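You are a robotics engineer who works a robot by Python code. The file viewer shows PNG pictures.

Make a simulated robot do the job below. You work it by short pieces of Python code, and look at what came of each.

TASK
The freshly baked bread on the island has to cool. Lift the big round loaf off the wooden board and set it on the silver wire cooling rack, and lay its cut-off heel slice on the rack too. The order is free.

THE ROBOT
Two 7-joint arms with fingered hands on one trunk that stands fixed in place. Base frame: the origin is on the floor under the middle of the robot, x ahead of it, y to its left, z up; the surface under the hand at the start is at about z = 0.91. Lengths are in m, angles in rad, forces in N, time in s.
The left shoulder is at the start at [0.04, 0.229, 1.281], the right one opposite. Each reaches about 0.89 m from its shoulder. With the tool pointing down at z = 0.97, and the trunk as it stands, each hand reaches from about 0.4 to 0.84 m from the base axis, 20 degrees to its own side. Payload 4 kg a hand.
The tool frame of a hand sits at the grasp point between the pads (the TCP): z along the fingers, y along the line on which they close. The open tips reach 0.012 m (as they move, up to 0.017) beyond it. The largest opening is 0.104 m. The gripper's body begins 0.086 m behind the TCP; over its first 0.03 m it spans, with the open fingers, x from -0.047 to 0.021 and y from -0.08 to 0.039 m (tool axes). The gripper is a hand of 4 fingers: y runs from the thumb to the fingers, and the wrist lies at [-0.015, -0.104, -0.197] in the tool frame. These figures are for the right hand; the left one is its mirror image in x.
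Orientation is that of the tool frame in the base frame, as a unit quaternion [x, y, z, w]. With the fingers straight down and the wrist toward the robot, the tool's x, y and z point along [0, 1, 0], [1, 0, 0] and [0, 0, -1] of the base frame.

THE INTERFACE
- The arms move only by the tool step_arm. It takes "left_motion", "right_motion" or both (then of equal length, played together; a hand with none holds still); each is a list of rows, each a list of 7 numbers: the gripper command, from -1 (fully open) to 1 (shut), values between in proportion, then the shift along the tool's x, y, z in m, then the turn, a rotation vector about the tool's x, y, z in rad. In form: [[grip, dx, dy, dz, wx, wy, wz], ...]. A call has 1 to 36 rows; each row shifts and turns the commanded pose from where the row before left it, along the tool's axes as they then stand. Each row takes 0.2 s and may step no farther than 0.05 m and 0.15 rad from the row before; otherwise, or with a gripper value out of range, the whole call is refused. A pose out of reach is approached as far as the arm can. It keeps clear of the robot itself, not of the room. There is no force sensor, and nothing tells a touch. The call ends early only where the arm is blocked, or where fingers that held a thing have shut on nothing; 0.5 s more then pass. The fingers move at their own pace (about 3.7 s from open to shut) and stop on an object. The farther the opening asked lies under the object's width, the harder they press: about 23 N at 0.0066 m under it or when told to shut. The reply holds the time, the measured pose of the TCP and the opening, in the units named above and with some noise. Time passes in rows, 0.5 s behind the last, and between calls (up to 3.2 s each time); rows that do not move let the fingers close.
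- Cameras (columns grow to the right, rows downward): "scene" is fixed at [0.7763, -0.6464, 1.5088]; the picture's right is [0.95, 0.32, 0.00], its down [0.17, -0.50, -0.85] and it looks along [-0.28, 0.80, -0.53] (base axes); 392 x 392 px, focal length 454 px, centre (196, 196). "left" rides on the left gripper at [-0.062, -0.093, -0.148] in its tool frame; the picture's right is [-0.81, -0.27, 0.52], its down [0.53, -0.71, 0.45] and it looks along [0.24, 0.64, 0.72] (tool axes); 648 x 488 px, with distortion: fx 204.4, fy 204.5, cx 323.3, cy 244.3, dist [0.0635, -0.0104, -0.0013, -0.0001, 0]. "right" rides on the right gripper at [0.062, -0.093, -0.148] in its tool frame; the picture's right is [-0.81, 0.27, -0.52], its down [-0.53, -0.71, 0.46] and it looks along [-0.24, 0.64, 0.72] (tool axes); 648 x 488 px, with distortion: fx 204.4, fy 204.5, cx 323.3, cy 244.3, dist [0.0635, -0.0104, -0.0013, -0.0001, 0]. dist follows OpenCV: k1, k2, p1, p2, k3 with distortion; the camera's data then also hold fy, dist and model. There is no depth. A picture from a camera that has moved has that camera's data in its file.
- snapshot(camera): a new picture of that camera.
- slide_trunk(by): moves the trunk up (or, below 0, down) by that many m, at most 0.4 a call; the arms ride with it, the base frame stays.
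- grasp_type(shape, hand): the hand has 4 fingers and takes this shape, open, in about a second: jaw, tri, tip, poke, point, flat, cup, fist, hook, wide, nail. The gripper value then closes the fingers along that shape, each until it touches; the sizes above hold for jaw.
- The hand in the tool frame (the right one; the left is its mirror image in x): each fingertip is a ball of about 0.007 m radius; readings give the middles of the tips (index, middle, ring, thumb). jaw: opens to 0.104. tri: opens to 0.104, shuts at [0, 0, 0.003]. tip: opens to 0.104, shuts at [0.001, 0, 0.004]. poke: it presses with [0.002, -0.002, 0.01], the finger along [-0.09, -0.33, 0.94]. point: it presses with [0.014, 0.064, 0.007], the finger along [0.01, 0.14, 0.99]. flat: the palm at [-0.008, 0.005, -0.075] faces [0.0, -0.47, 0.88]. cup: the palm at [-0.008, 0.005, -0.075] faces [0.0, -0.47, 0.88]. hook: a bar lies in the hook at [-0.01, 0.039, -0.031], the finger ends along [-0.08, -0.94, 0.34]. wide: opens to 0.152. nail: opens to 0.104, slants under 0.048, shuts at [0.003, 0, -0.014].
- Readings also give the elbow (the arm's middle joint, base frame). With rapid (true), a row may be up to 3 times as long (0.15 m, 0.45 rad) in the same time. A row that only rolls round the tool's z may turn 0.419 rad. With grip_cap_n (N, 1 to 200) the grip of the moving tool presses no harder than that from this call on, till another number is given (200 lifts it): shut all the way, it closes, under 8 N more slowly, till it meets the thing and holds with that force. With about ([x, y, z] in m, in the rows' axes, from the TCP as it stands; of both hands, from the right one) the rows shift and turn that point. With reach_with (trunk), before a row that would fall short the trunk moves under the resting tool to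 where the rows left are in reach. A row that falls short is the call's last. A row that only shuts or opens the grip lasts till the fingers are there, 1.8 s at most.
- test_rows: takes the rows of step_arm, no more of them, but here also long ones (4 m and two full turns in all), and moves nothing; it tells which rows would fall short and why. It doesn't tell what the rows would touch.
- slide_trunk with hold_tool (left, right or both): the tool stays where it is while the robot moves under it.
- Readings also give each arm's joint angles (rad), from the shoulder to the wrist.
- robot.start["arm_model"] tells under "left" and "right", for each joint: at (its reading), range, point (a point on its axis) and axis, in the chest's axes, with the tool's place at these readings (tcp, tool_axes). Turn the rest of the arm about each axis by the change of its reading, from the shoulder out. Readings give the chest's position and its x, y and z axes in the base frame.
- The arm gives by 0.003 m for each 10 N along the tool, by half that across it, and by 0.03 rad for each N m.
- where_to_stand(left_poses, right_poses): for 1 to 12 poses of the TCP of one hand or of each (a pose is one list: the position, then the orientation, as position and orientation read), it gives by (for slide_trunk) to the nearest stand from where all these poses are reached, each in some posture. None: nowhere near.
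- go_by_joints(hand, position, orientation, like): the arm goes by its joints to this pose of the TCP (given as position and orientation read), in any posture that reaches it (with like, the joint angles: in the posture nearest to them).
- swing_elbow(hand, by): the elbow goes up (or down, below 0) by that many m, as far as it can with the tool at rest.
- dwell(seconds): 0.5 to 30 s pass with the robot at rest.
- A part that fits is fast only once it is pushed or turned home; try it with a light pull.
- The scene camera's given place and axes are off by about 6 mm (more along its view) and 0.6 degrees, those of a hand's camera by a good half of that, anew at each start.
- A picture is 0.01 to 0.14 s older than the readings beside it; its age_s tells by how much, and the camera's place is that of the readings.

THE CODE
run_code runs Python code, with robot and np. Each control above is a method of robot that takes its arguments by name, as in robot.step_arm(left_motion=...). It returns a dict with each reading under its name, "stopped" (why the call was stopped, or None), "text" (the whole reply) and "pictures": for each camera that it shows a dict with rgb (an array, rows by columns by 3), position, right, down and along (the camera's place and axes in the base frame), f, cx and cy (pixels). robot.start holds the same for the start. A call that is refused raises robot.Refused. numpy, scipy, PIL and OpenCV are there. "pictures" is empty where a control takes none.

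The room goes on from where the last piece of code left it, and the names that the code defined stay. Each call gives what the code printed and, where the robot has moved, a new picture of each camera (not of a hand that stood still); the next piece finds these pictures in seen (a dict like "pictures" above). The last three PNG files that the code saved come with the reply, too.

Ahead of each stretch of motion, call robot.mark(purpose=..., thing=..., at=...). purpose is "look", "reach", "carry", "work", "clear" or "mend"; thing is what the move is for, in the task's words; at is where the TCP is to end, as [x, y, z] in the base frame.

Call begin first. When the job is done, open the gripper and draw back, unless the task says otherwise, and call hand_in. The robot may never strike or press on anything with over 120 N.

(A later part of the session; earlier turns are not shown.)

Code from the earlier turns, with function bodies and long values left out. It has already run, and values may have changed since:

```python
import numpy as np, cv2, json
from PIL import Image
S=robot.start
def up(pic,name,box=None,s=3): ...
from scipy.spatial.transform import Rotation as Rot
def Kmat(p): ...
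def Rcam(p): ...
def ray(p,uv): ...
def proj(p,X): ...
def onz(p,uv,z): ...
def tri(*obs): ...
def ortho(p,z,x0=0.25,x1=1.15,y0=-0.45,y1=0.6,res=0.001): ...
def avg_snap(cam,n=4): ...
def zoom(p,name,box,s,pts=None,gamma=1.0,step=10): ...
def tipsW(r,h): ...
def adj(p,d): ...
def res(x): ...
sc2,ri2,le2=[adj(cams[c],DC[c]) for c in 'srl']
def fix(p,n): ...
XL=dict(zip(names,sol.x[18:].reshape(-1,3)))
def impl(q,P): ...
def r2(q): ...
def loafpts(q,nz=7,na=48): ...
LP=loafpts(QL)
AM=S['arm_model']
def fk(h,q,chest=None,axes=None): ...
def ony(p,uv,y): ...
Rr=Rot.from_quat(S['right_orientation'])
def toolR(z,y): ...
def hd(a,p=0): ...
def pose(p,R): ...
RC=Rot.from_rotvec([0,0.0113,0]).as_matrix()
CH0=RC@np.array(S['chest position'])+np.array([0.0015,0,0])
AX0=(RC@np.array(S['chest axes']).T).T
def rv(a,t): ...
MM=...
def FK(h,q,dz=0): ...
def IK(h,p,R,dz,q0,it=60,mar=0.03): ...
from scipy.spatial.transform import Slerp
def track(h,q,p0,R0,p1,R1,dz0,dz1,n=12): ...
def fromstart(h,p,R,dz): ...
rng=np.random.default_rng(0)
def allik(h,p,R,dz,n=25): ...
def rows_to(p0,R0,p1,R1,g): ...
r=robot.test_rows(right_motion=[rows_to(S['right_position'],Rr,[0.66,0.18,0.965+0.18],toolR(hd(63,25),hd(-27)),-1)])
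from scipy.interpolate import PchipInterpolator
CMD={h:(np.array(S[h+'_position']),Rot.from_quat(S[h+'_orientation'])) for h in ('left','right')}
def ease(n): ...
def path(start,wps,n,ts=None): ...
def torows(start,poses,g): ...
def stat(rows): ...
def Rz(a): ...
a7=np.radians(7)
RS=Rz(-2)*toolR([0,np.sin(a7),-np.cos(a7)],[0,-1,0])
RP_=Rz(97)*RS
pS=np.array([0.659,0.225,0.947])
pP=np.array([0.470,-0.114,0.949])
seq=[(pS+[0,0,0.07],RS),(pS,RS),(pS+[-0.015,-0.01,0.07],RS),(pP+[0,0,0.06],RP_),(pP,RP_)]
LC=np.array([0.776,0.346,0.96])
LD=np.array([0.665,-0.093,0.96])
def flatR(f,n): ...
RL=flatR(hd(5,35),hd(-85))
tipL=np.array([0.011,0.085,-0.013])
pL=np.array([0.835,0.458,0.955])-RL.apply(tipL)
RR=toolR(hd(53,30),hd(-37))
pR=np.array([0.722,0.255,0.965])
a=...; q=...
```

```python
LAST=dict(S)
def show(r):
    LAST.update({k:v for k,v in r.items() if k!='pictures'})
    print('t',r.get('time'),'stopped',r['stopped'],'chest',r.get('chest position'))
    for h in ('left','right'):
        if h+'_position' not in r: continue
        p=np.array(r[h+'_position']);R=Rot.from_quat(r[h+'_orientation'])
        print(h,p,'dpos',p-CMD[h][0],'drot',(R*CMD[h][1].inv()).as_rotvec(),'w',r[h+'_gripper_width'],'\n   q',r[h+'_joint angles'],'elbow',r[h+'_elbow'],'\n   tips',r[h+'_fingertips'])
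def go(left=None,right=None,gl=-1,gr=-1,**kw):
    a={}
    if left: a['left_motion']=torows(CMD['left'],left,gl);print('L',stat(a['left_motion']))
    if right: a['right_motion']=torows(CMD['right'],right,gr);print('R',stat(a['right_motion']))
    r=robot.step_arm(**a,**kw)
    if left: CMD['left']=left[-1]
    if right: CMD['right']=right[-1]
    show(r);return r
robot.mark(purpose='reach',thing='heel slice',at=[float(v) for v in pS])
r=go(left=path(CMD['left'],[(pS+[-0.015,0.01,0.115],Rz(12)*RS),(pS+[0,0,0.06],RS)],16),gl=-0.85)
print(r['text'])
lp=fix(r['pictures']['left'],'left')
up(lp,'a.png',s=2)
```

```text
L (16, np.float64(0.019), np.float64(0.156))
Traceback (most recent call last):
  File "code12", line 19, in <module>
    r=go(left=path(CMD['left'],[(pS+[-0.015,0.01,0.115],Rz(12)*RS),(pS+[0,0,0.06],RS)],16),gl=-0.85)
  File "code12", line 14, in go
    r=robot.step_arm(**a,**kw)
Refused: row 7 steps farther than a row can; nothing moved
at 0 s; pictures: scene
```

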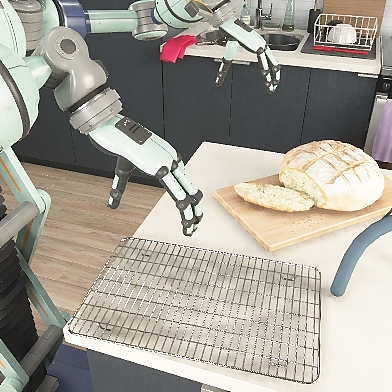

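```python
robot.mark(purpose='reach',thing='heel slice',at=[float(v) for v in pS])
r=go(left=path(CMD['left'],[(pS+[-0.015,0.01,0.115],Rz(12)*RS),(pS+[0,0,0.06],RS)],18),gl=-0.85)
print(r['text'])
lp=fix(r['pictures']['left'],'left')
up(lp,'a.png',s=2)
```

```text
L (18, np.float64(0.0169), np.float64(0.139))
t 4.7 stopped None chest [0.0181, -0.0, 1.2811]
left [0.6589 0.2248 1.0077] dpos [-0.0001 -0.0002  0.0007] drot [ 0.006   0.0042 -0.0029] w 0.0954 
   q [1.264, 0.466, -1.0, 0.845, 1.58, -1.555, -1.314] elbow [0.347, 0.36, 1.2012] 
   tips [[-0.0056, 0.0545, 0.0044], [0.0109, 0.0547, 0.0049], [0.0288, 0.056, 0.0002], [0.0002, -0.0555, 0.0037]]
right [ 0.5546 -0.1856  1.1524] dpos [ 0.0011 -0.0011  0.0001] drot [0. 0. 0.] w 0.1036 
   q [1.6, 0.874, -1.381, 2.035, -2.059, 1.482, -1.998] elbow [0.2865, -0.4746, 1.2963] 
   tips [[0.0067, 0.0575, 0.0028], [-0.0113, 0.0587, 0.004], [-0.0278, 0.0595, 0.0], [-0.0001, -0.0595, 0.002]]
time: 4.7
left_position: [0.6589, 0.2248, 1.0077]
left_orientation: [0.998, -0.019, -0.001, -0.064]
left_gripper_width: 0.0954
left_shape: jaw
left_fingertips: [[-0.0056, 0.0545, 0.0044], [0.0109, 0.0547, 0.0049], [0.0288, 0.056, 0.0002], [0.0002, -0.0555, 0.0037]]
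left_joint angles: [1.264, 0.466, -1.0, 0.845, 1.58, -1.555, -1.314]
left_elbow: [0.347, 0.36, 1.2012]
right_position: [0.5546, -0.1856, 1.1524]
right_orientation: [0.708, 0.707, 0.0, 0.001]
right_gripper_width: 0.1036
right_shape: jaw
right_fingertips: [[0.0067, 0.0575, 0.0028], [-0.0113, 0.0587, 0.004], [-0.0278, 0.0595, 0.0], [-0.0001, -0.0595, 0.002]]
right_joint angles: [1.6, 0.874, -1.381, 2.035, -2.059, 1.482, -1.998]
right_elbow: [0.2865, -0.4746, 1.2963]
left joints allow a turn about the tool's z of: [0.175, -3.491]
trunk travel left (down, up): [-0.486, 0.021]
chest position: [0.0181, -0.0, 1.2811]
chest axes: [[0.9999, 0.0, -0.0139], [0.0, 1.0, 0.0001], [0.0139, -0.0001, 0.9999]]
Traceback (most recent call last):
  File "code13", line 5, in <module>
    lp=fix(r['pictures']['left'],'left')
           ~~~~~~~~~~~~~^^^^^^^^
KeyError: 'left'
at 5 s; pictures: scene, left
```

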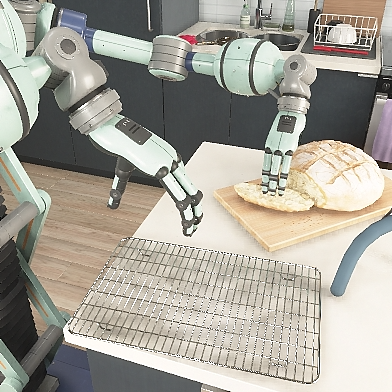

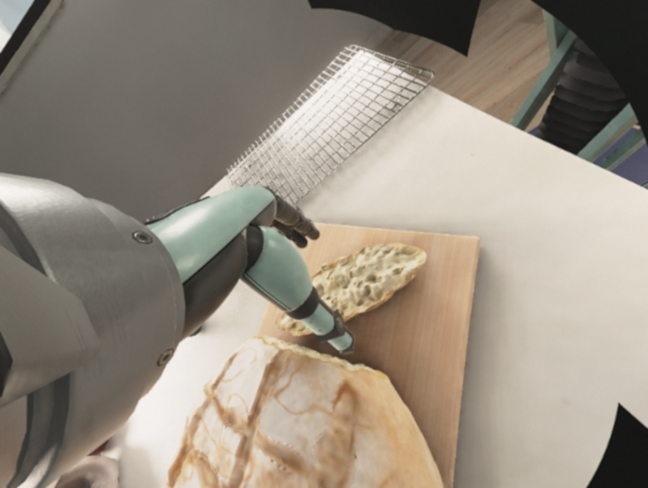

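```python
lp1=fix(avg_snap('left'),'left'); sp1=fix(avg_snap('scene'),'scene')
SL=np.array([[0.572,0.239,0.953],[0.757,0.224,0.95],[0.66,0.26,0.961],[0.66,0.19,0.942],[0.62,0.259,0.96],[0.70,0.258,0.96],[0.70,0.192,0.942],[0.63,0.197,0.942]])
zoom(lp1,'a.png',(150,200,500,488),4,pts=np.vstack([SL,XL['b0'],XL['b1'],LP[144:192],[XL[k] for k in 'ABCDEFG']]))
zoom(sp1,'b.png',(205,100,392,260),6,gamma=2,pts=np.vstack([SL,tipsW(LAST,'left')]))
print(tri((lp1,(479,237)),(le2,(448.5,335.5)),(sc2,(213,190.5))))
print(tipsW(LAST,'left'))
```

```text
(array([0.5171, 0.243 , 0.9261]), [0.0011, 0.0011, 0.0001])
[[0.6512 0.1716 0.9964]
 [0.6677 0.1708 0.9958]
 [0.6855 0.1682 1.0002]
 [0.6612 0.2803 1.0111]]
at 5 s; pictures: a.png, b.png
```

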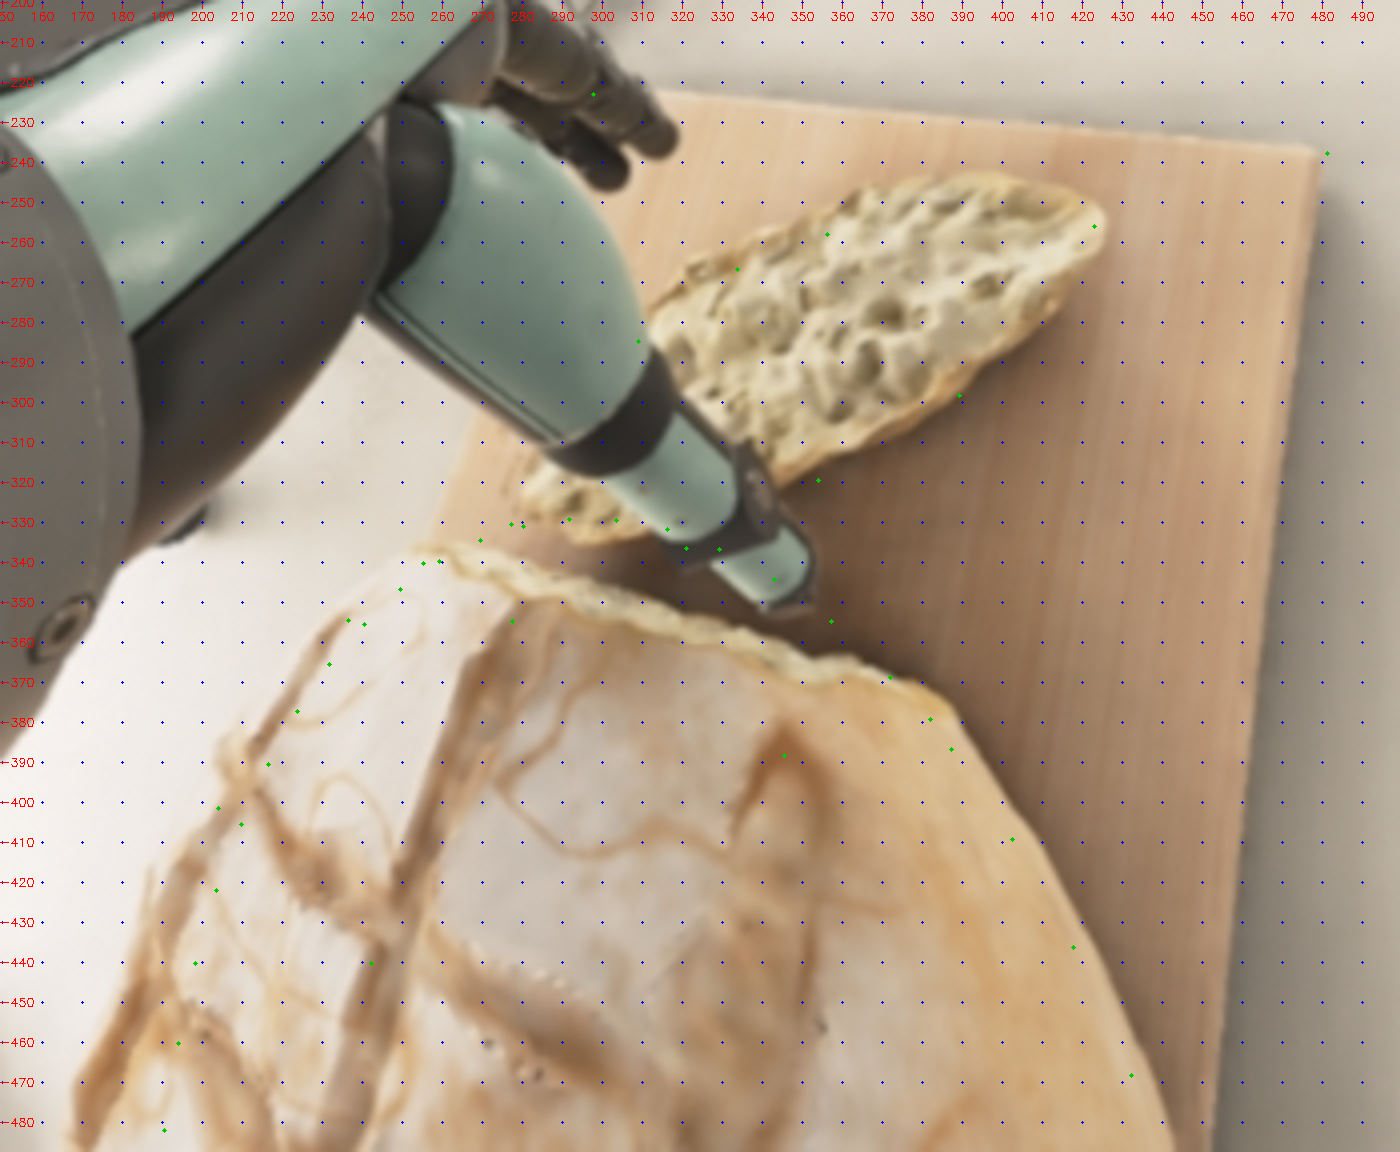

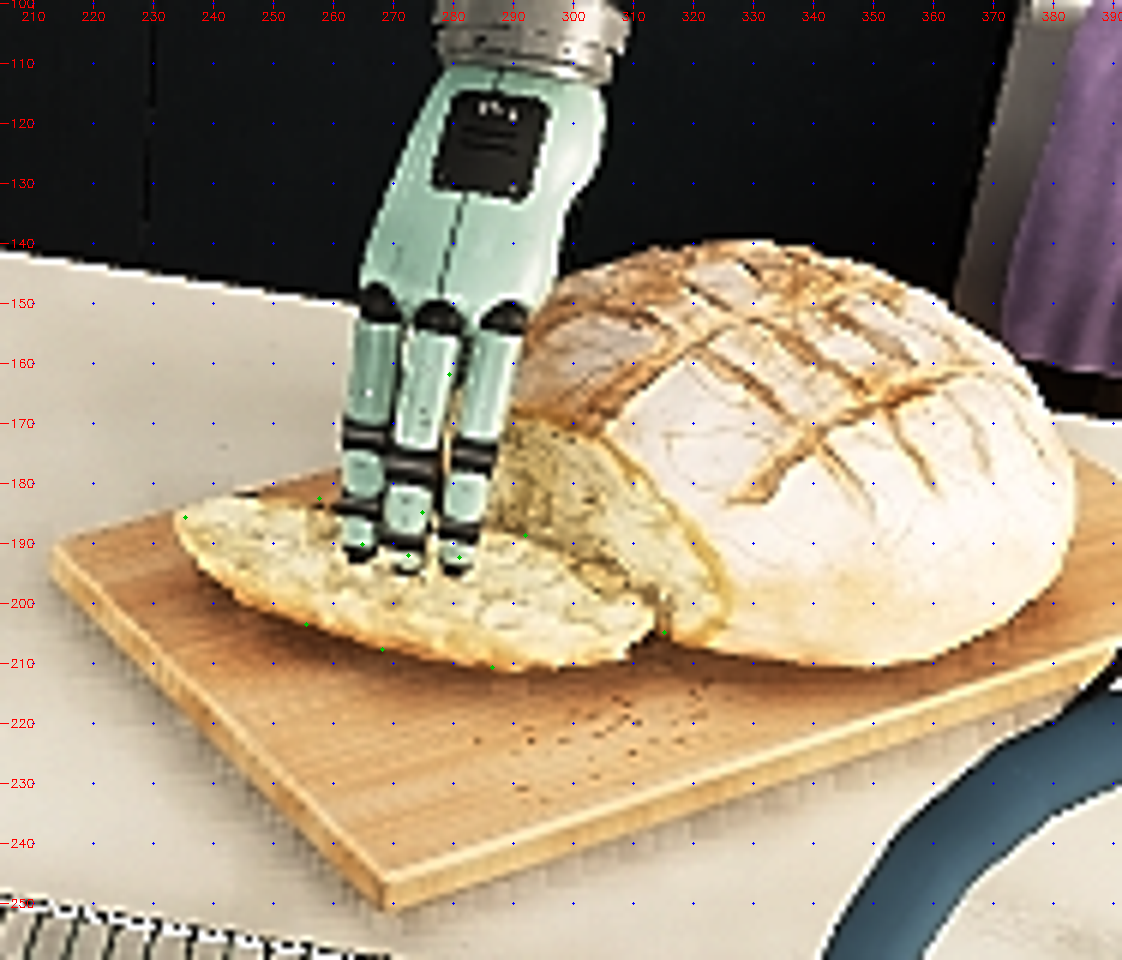

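```python
pS=np.array([0.659,0.2225,0.9475])
robot.mark(purpose='reach',thing='heel slice',at=[float(v) for v in pS])
ps=path(CMD['left'],[(pS,RS)],7)
ps+= [ps[-1]]*3
r=go(left=ps,gl=[-0.85]*8+[1,1],grip_cap_n=10)
print(tipsW(r,'left'))
```

```text
L (10, np.float64(0.0121), np.float64(0.0))
t 11.0 stopped None chest [0.0179, -0.0, 1.2811]
left [0.6576 0.2238 0.9484] dpos [-0.0014  0.0013  0.0009] drot [ 0.0059  0.0022 -0.003 ] w 0.0046 
   q [1.192, 0.422, -0.997, 0.757, 1.548, -1.48, -1.401] elbow [0.3473, 0.3441, 1.1757] 
   tips [[-0.007, -0.0015, 0.0019], [0.0107, -0.0001, 0.0041], [0.0283, 0.0018, 0.0006], [-0.0001, -0.0231, 0.0029]]
right [ 0.5544 -0.1855  1.1525] dpos [ 0.0009 -0.001   0.0002] drot [0. 0. 0.] w 0.1036 
   q [1.6, 0.874, -1.381, 2.035, -2.059, 1.482, -1.998] elbow [0.2865, -0.4746, 1.2963] 
   tips [[0.0067, 0.0575, 0.0028], [-0.0113, 0.0587, 0.004], [-0.0278, 0.0595, 0.0], [-0.0001, -0.0595, 0.002]]
[[0.6507 0.2258 0.9467]
 [0.6683 0.224  0.9443]
 [0.6858 0.221  0.9475]
 [0.6584 0.2471 0.9485]]
at 11 s; pictures: scene, left
```

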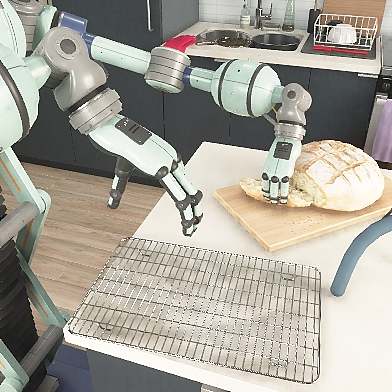

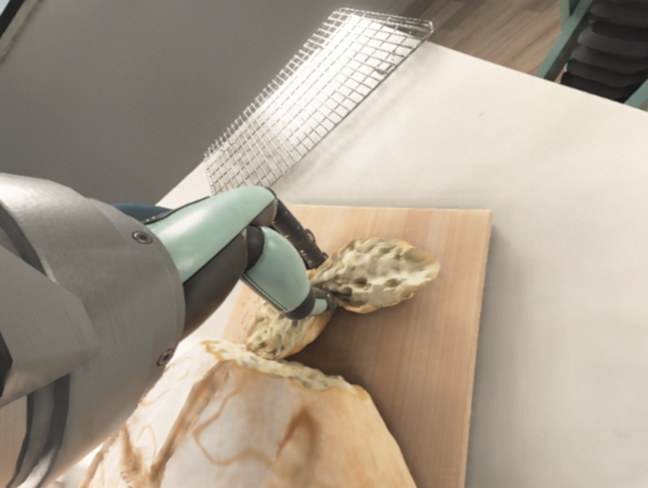

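```python
zoom(fix(seen['left'],'left'),'a.png',(200,190,480,420),5)
zoom(fix(seen['scene'],'scene'),'b.png',(205,100,392,260),6,gamma=2)
print(r['text'])
```

```text
time: 11.0
left_position: [0.6576, 0.2238, 0.9484]
left_orientation: [0.998, -0.019, 0.0, -0.064]
left_gripper_width: 0.0046
left_shape: jaw
left_fingertips: [[-0.007, -0.0015, 0.0019], [0.0107, -0.0001, 0.0041], [0.0283, 0.0018, 0.0006], [-0.0001, -0.0231, 0.0029]]
left_joint angles: [1.192, 0.422, -0.997, 0.757, 1.548, -1.48, -1.401]
left_elbow: [0.3473, 0.3441, 1.1757]
right_position: [0.5544, -0.1855, 1.1525]
right_orientation: [0.708, 0.707, 0.0, 0.001]
right_gripper_width: 0.1036
right_shape: jaw
right_fingertips: [[0.0067, 0.0575, 0.0028], [-0.0113, 0.0587, 0.004], [-0.0278, 0.0595, 0.0], [-0.0001, -0.0595, 0.002]]
right_joint angles: [1.6, 0.874, -1.381, 2.035, -2.059, 1.482, -1.998]
right_elbow: [0.2865, -0.4746, 1.2963]
left joints allow a turn about the tool's z of: [0.0, -3.316]
trunk travel left (down, up): [-0.486, 0.021]
chest position: [0.0179, -0.0, 1.2811]
chest axes: [[0.9999, 0.0, -0.0137], [0.0, 1.0, 0.0001], [0.0137, -0.0001, 0.9999]]
at 11 s; pictures: a.png, b.png
```

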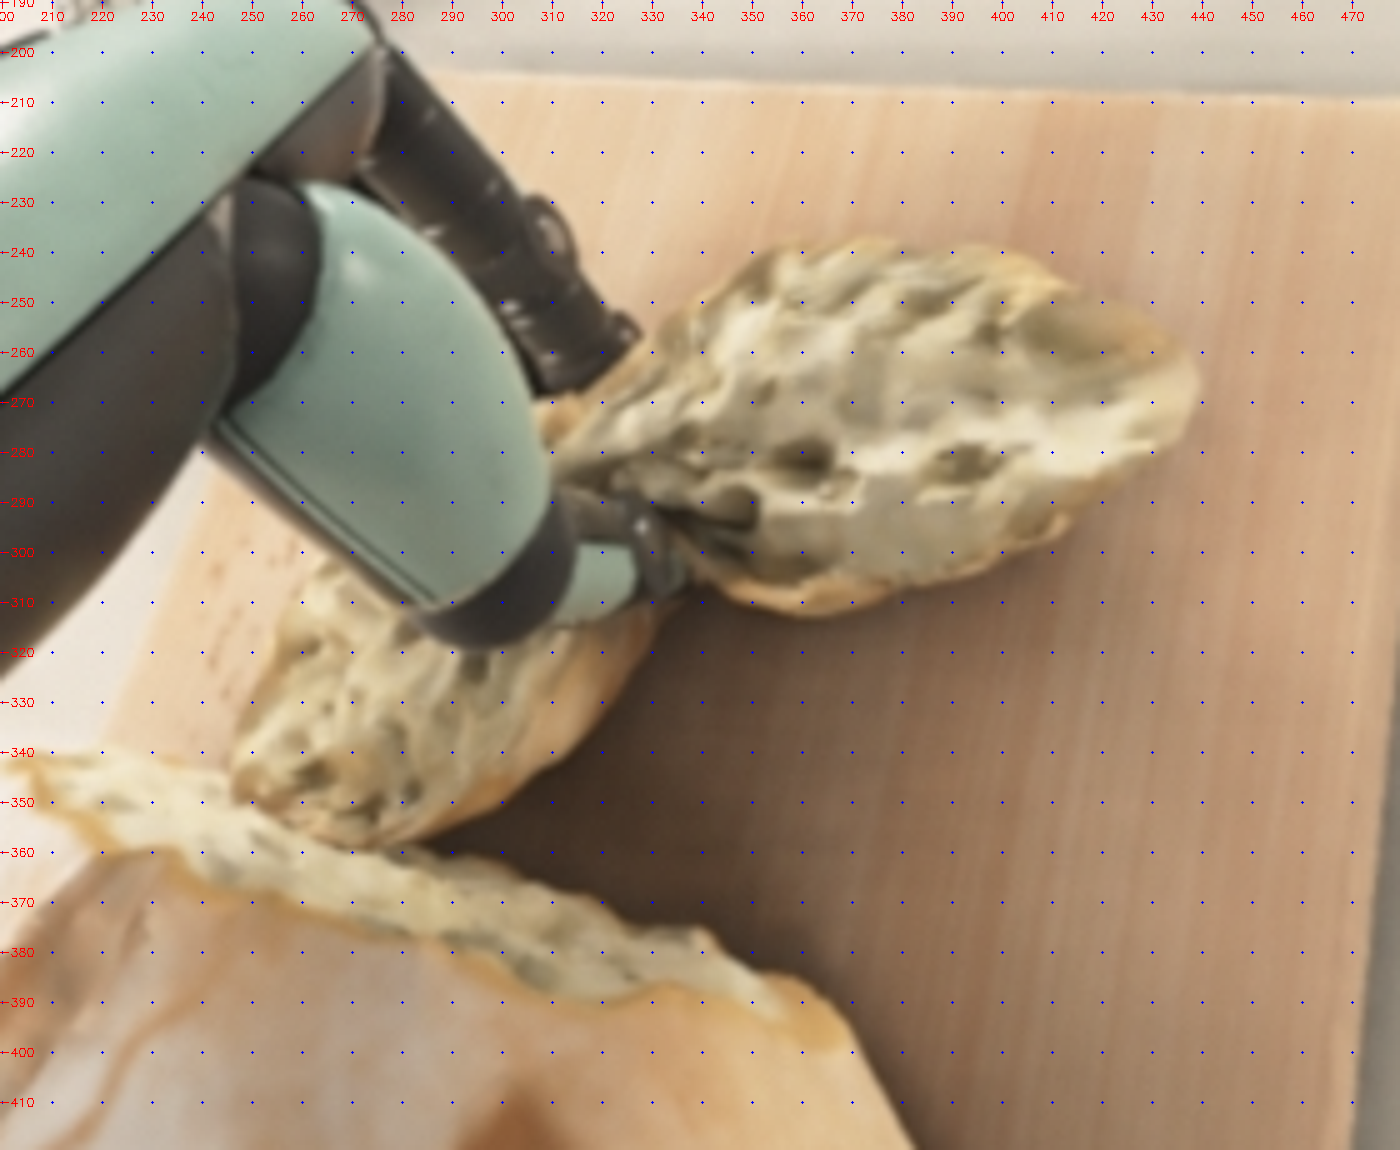

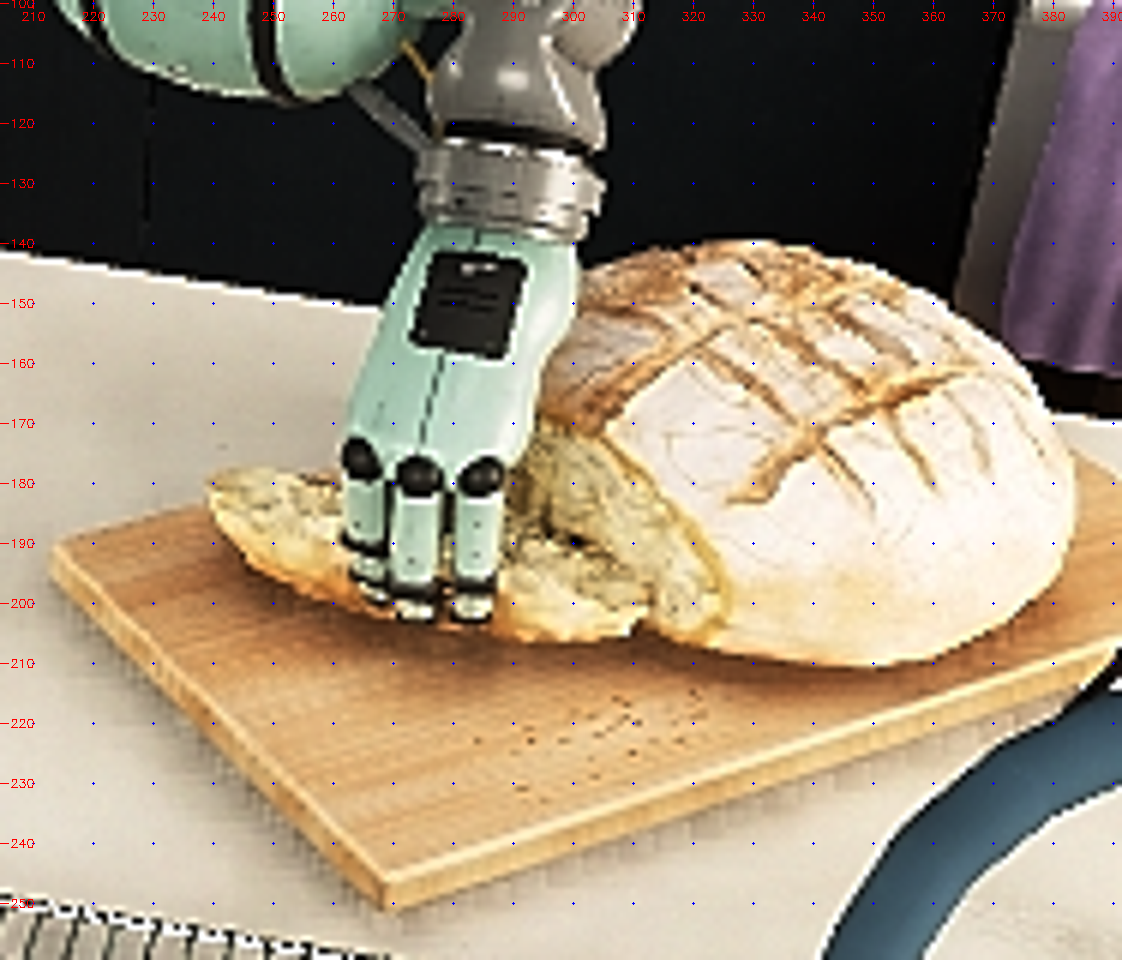

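```python
robot.mark(purpose='mend',thing='heel slice',at=[float(v) for v in pS])
r=go(left=[CMD['left']]*2,gl=0.22)
print(tipsW(r,'left'))
zoom(fix(avg_snap('left',1),'left'),'a.png',(200,190,480,420),4)
zoom(fix(avg_snap('scene',1),'scene'),'b.png',(205,100,392,260),5,gamma=2)
```

```text
L (2, np.float64(0.0), np.float64(0.0))
t 12.2 stopped None chest [0.0179, 0.0001, 1.2811]
left [0.6576 0.2238 0.9481] dpos [-0.0014  0.0013  0.0006] drot [ 0.0059  0.0022 -0.003 ] w 0.0417 
   q [1.192, 0.424, -0.997, 0.757, 1.548, -1.48, -1.4] elbow [0.3473, 0.3441, 1.1757] 
   tips [[-0.0059, 0.0274, 0.004], [0.0108, 0.0278, 0.0045], [0.0278, 0.0283, 0.0004], [-0.0002, -0.0282, 0.0032]]
right [ 0.5545 -0.1854  1.1525] dpos [ 0.001  -0.0009  0.0002] drot [0. 0. 0.] w 0.1036 
   q [1.6, 0.874, -1.381, 2.035, -2.059, 1.482, -1.998] elbow [0.2865, -0.4746, 1.2963] 
   tips [[0.0067, 0.0575, 0.0028], [-0.0113, 0.0587, 0.004], [-0.0278, 0.0595, 0.0], [-0.0001, -0.0595, 0.002]]
[[0.6507 0.1974 0.9406]
 [0.6673 0.1964 0.9401]
 [0.6843 0.1947 0.944 ]
 [0.6585 0.2522 0.9485]]
at 12 s; pictures: scene, left, a.png, b.png
```

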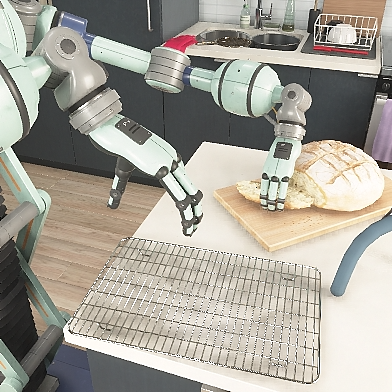

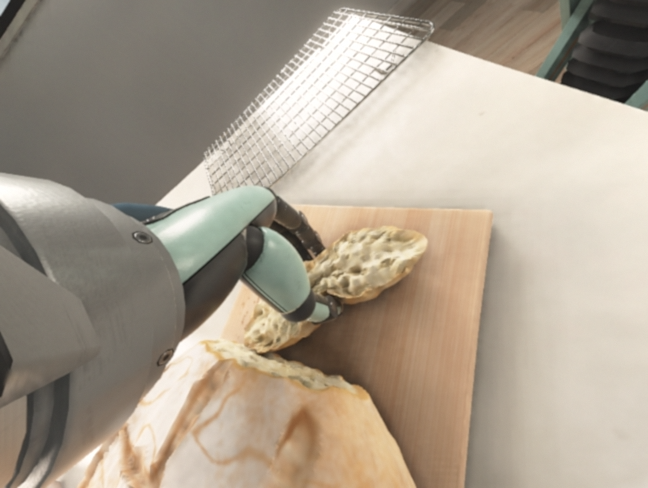

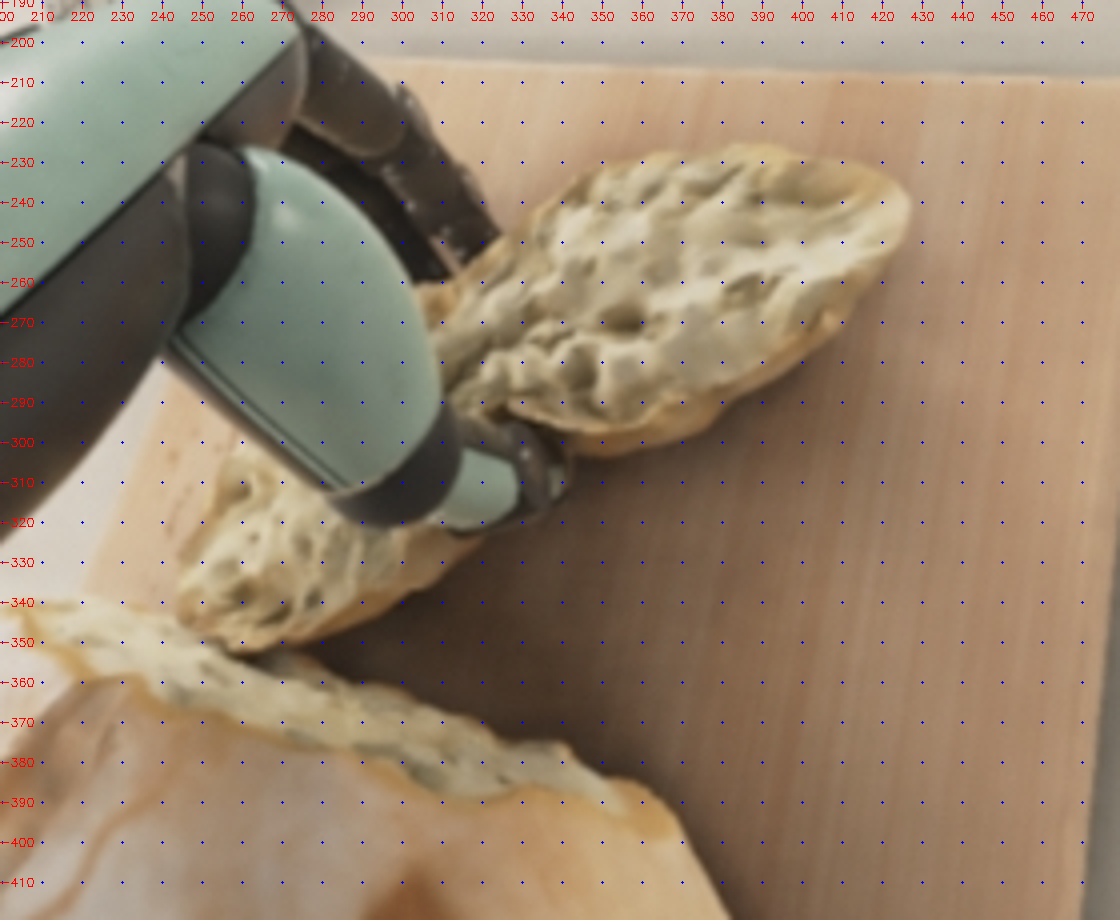

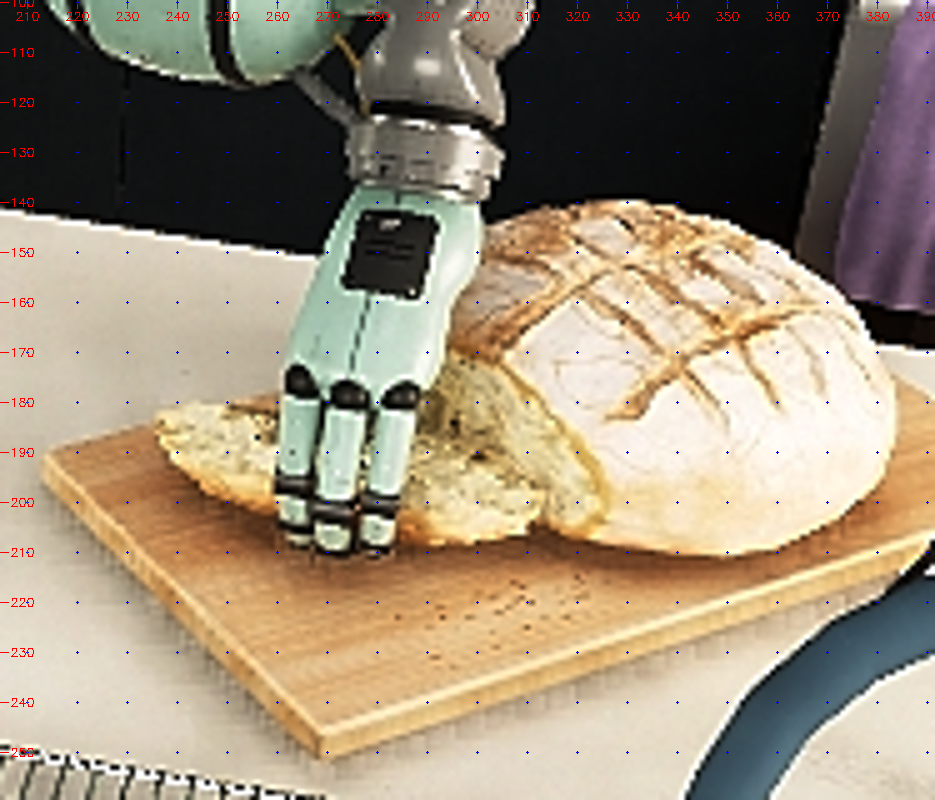

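```python
robot.mark(purpose='carry',thing='heel slice',at=[float(v) for v in pP])
r=go(left=path(CMD['left'],[(pS+[-0.005,-0.006,0.022],RS),(pS+[-0.025,-0.035,0.05],RS)],7),gl=0.22)
zoom(fix(avg_snap('left',1),'left'),'a.png',(200,190,480,420),4)
zoom(fix(avg_snap('scene',1),'scene'),'b.png',(205,100,392,260),5,gamma=2)
```

```text
L (7, np.float64(0.0131), np.float64(0.0))
t 14.1 stopped None chest [0.0179, -0.0, 1.2811]
left [0.634  0.1882 0.9981] dpos [0.     0.0007 0.0006] drot [ 0.006   0.0041 -0.0009] w 0.0412 
   q [1.21, 0.506, -1.031, 1.061, 1.588, -1.494, -1.159] elbow [0.3388, 0.3726, 1.1855] 
   tips [[-0.0056, 0.028, 0.0044], [0.011, 0.0266, 0.0044], [0.0278, 0.0283, 0.0004], [-0.0002, -0.0282, 0.0032]]
right [ 0.5543 -0.1856  1.1524] dpos [ 0.0008 -0.0011  0.0001] drot [0. 0. 0.] w 0.1036 
   q [1.6, 0.876, -1.381, 2.037, -2.059, 1.482, -1.998] elbow [0.2819, -0.4759, 1.2948] 
   tips [[0.0067, 0.0575, 0.0028], [-0.0113, 0.0587, 0.004], [-0.0278, 0.0595, 0.0], [-0.0001, -0.0595, 0.002]]
at 14 s; pictures: scene, left, a.png, b.png
```

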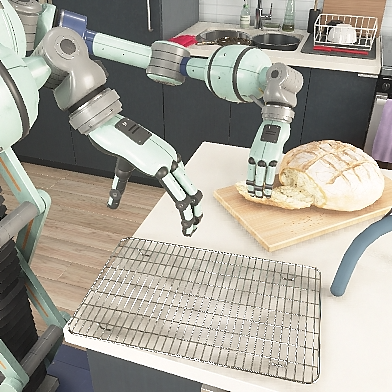

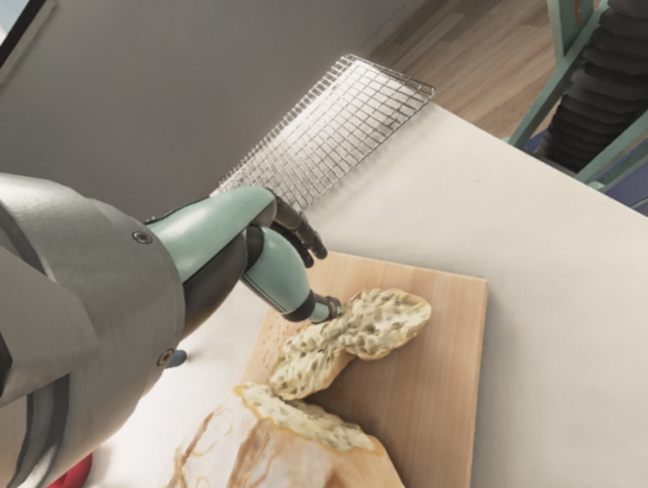

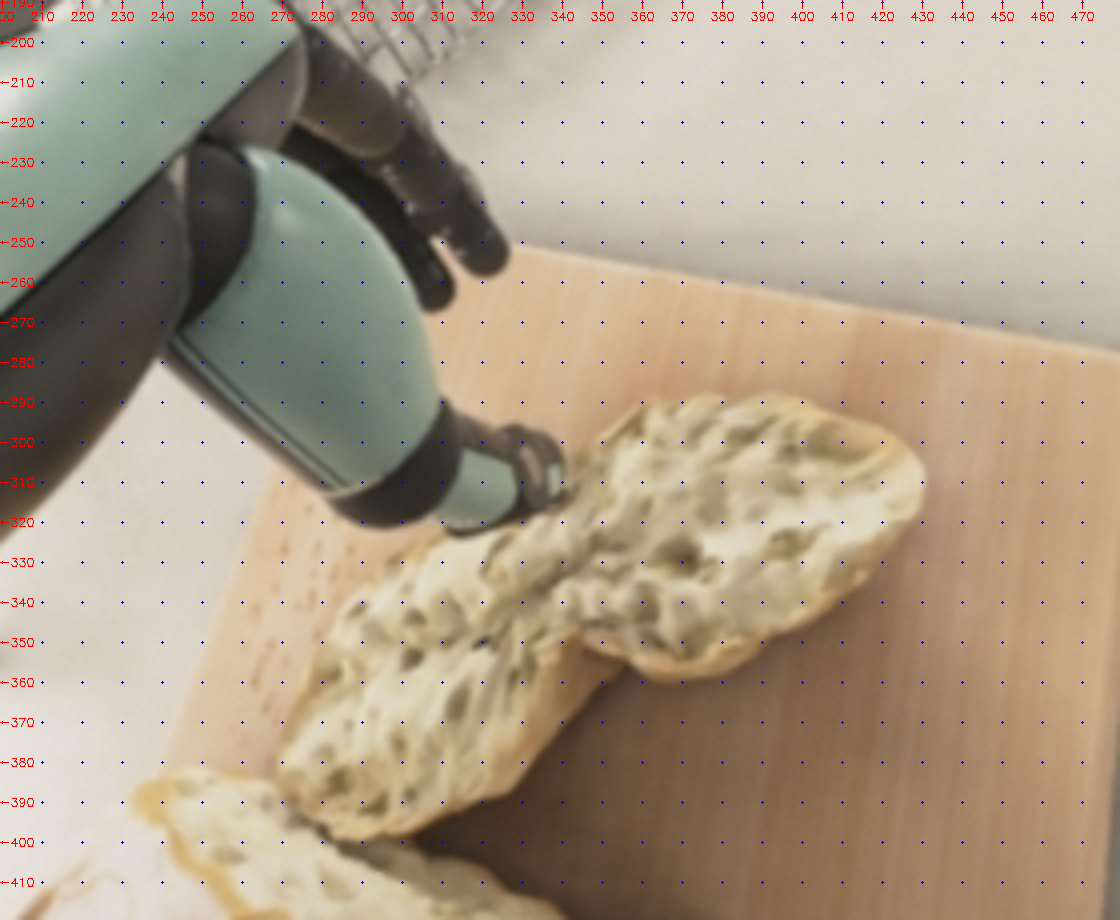

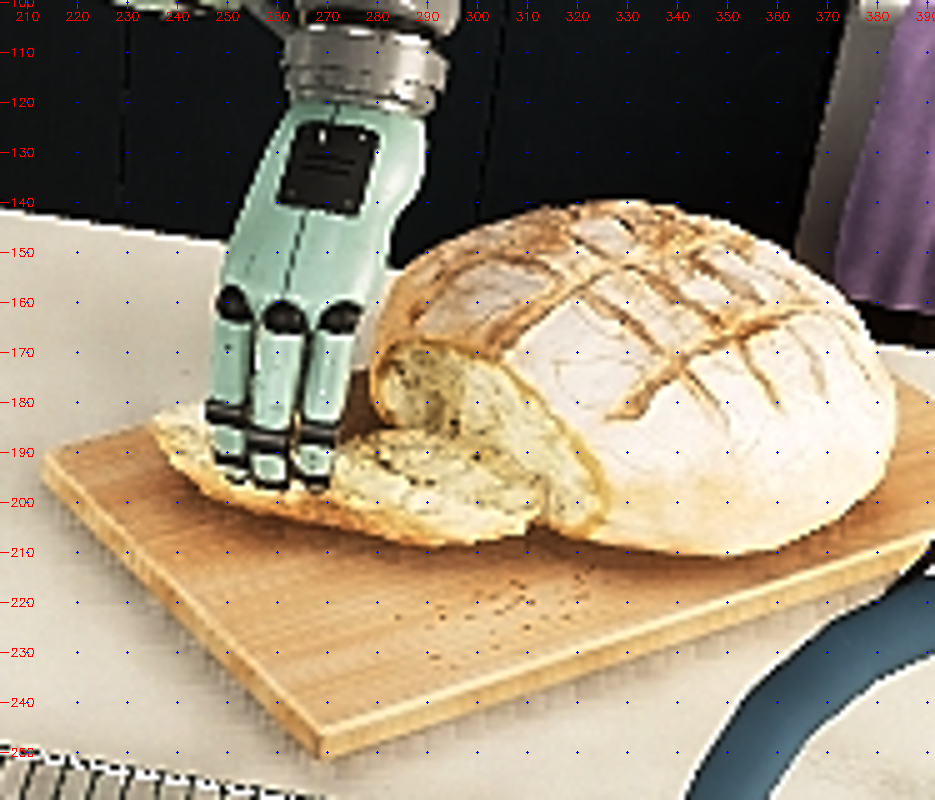

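```python
lp2=fix(avg_snap('left'),'left'); sp2=fix(avg_snap('scene'),'scene'); rp2=fix(avg_snap('right'),'right')
zoom(lp2,'a.png',(220,260,460,440),5)
zoom(rp2,'b.png',(0,0,170,200),5,gamma=2)
ims=[np.hstack([ortho(p,z,0.54,0.79,0.16,0.32,0.0005) for p in (lp1,lp2,rp2,sp2)]) for z in (0.947,0.96)]
Image.fromarray(np.vstack(ims)).save('c.png')
```

```text
at 14 s; pictures: a.png, b.png, c.png
```

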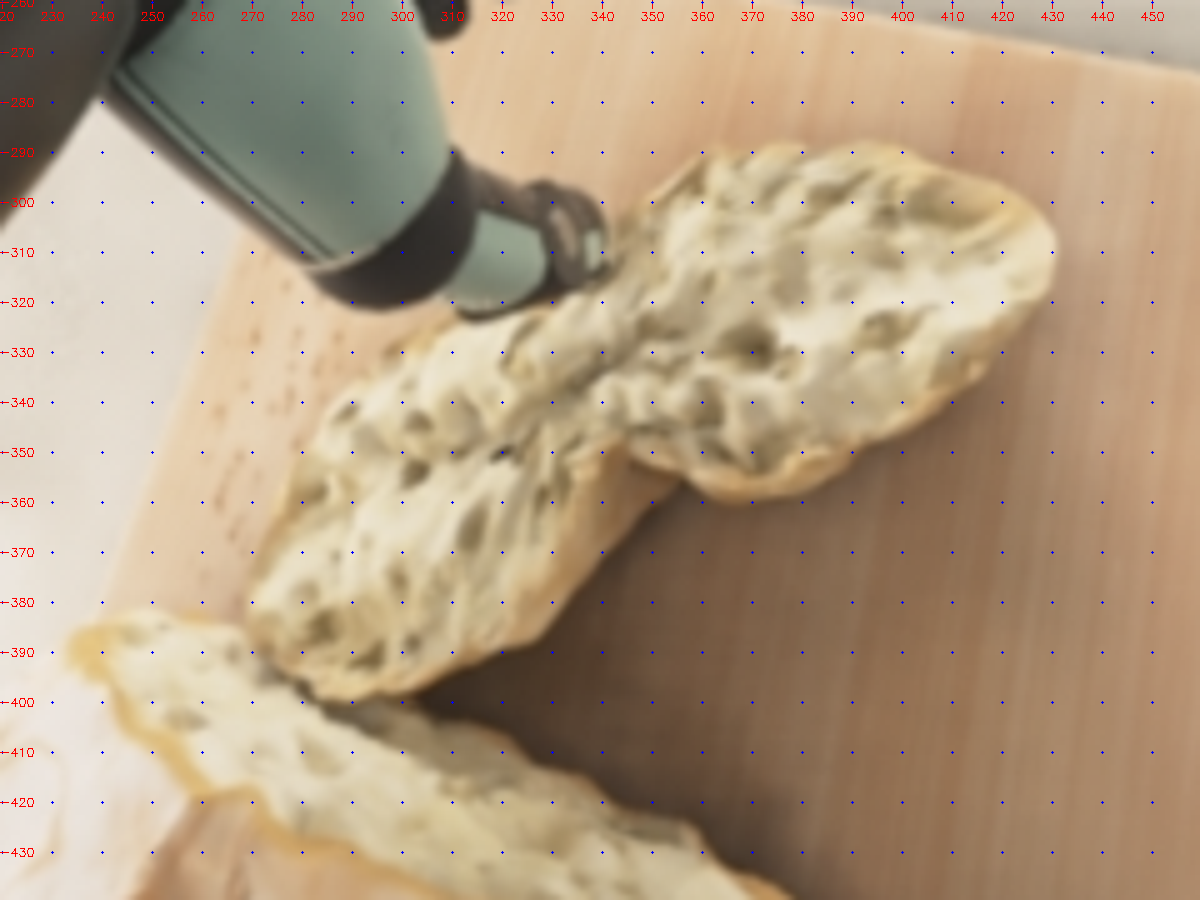

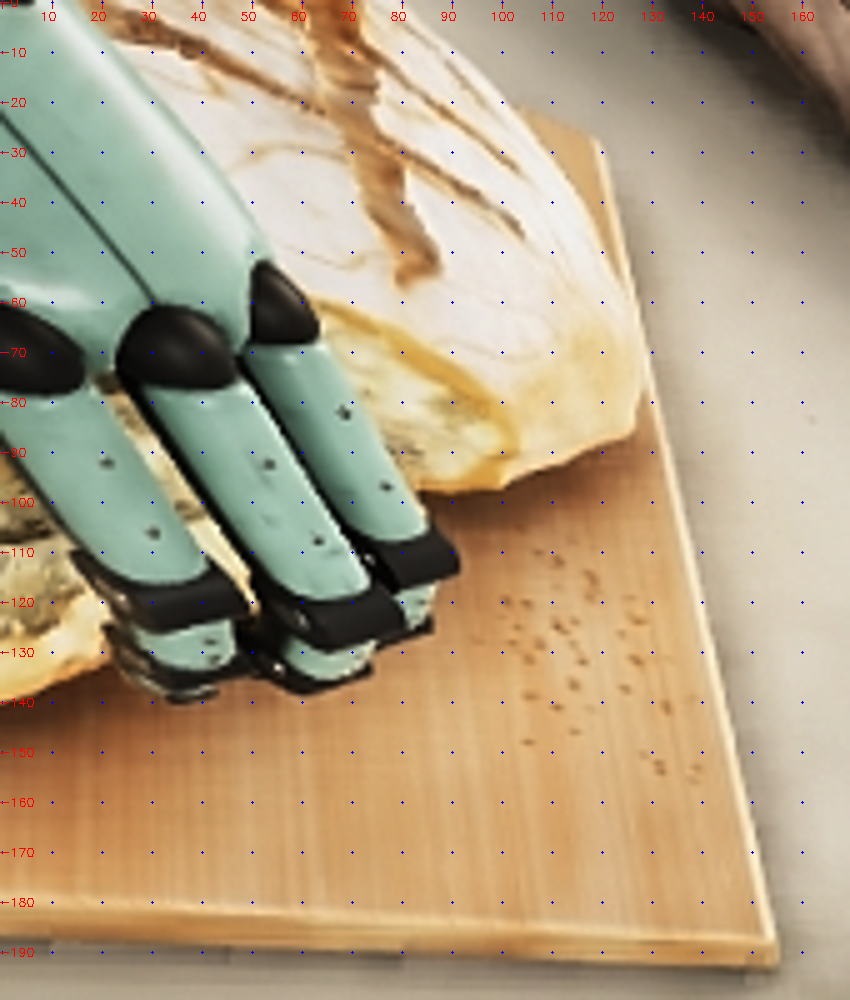

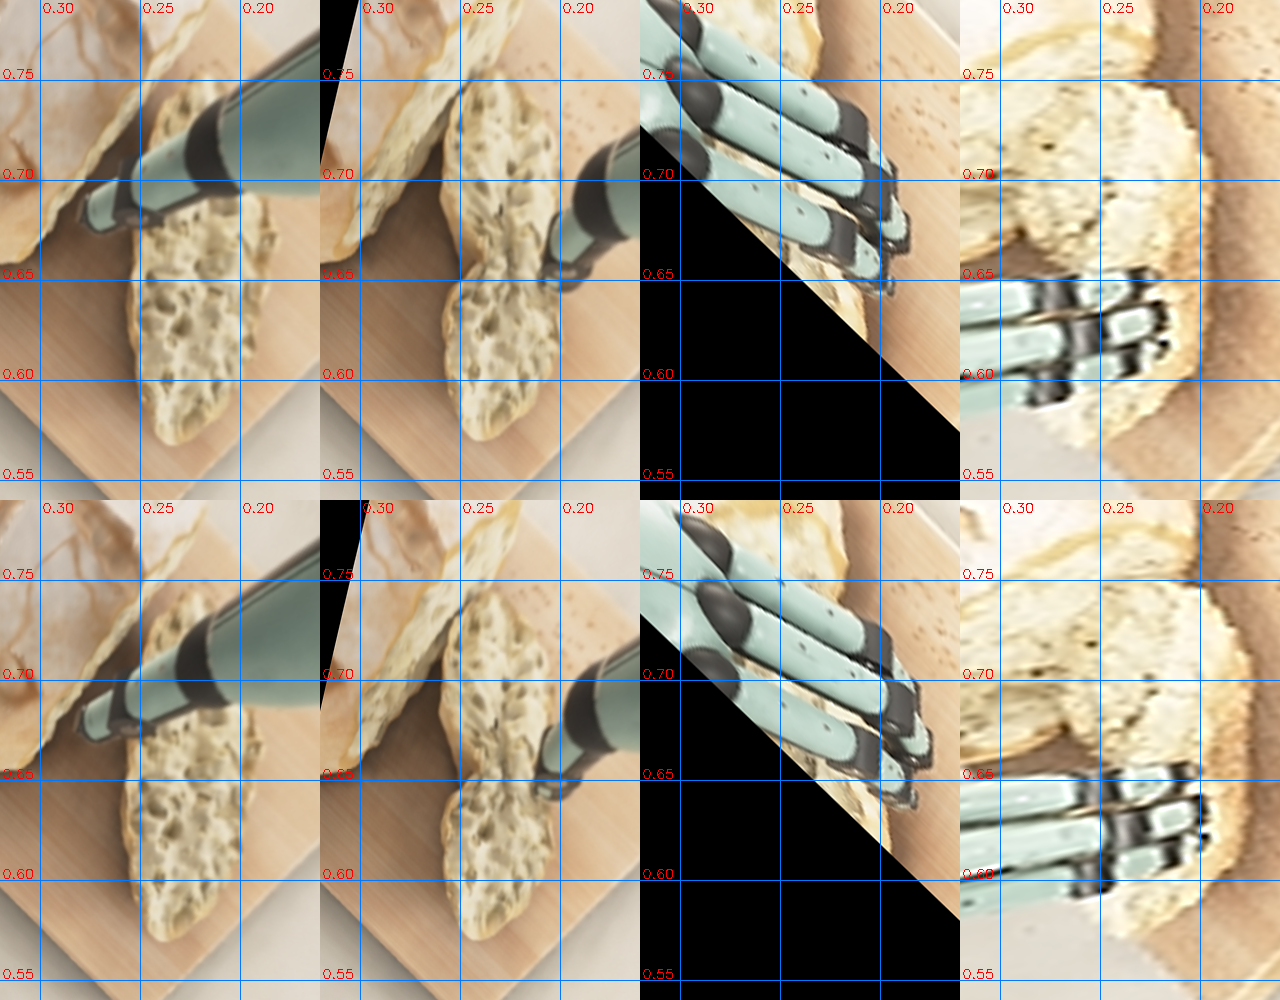

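```python
pS=np.array([0.658,0.2235,0.9435])
robot.mark(purpose='mend',thing='heel slice',at=[float(v) for v in pS])
ps=path(CMD['left'],[(pS+[-0.001,-0.001,0.032],RS),(pS,RS)],10)
ps+=[ps[-1]]*2
r=go(left=ps,gl=[0.1,-0.05]+[-0.2]*9+[0.6])
print(tipsW(r,'left'))
zoom(fix(avg_snap('left',1),'left'),'a.png',(200,190,480,420),4)
zoom(fix(avg_snap('right',1),'right'),'b.png',(0,0,170,200),4,gamma=2)
```

```text
L (12, np.float64(0.0112), np.float64(0.0))
t 18.1 stopped None chest [0.018, -0.0, 1.2811]
left [0.658  0.2245 0.9431] dpos [ 0.      0.001  -0.0004] drot [ 0.0059  0.0022 -0.003 ] w 0.0199 
   q [1.192, 0.429, -1.019, 0.756, 1.567, -1.468, -1.407] elbow [0.347, 0.3507, 1.1776] 
   tips [[-0.006, 0.0136, 0.0034], [0.0107, 0.014, 0.0029], [0.0278, 0.0135, 0.0006], [-0.0005, -0.0145, 0.0024]]
right [ 0.5543 -0.1855  1.1524] dpos [ 0.0008 -0.001   0.0001] drot [0. 0. 0.] w 0.1036 
   q [1.6, 0.876, -1.381, 2.037, -2.059, 1.482, -1.998] elbow [0.2819, -0.4759, 1.2948] 
   tips [[0.0067, 0.0575, 0.0028], [-0.0113, 0.0587, 0.004], [-0.0278, 0.0595, 0.0], [-0.0001, -0.0595, 0.002]]
[[0.6515 0.2117 0.938 ]
 [0.6682 0.2106 0.9384]
 [0.6853 0.2101 0.9407]
 [0.6581 0.2392 0.9426]]
at 18 s; pictures: scene, left, a.png, b.png
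```

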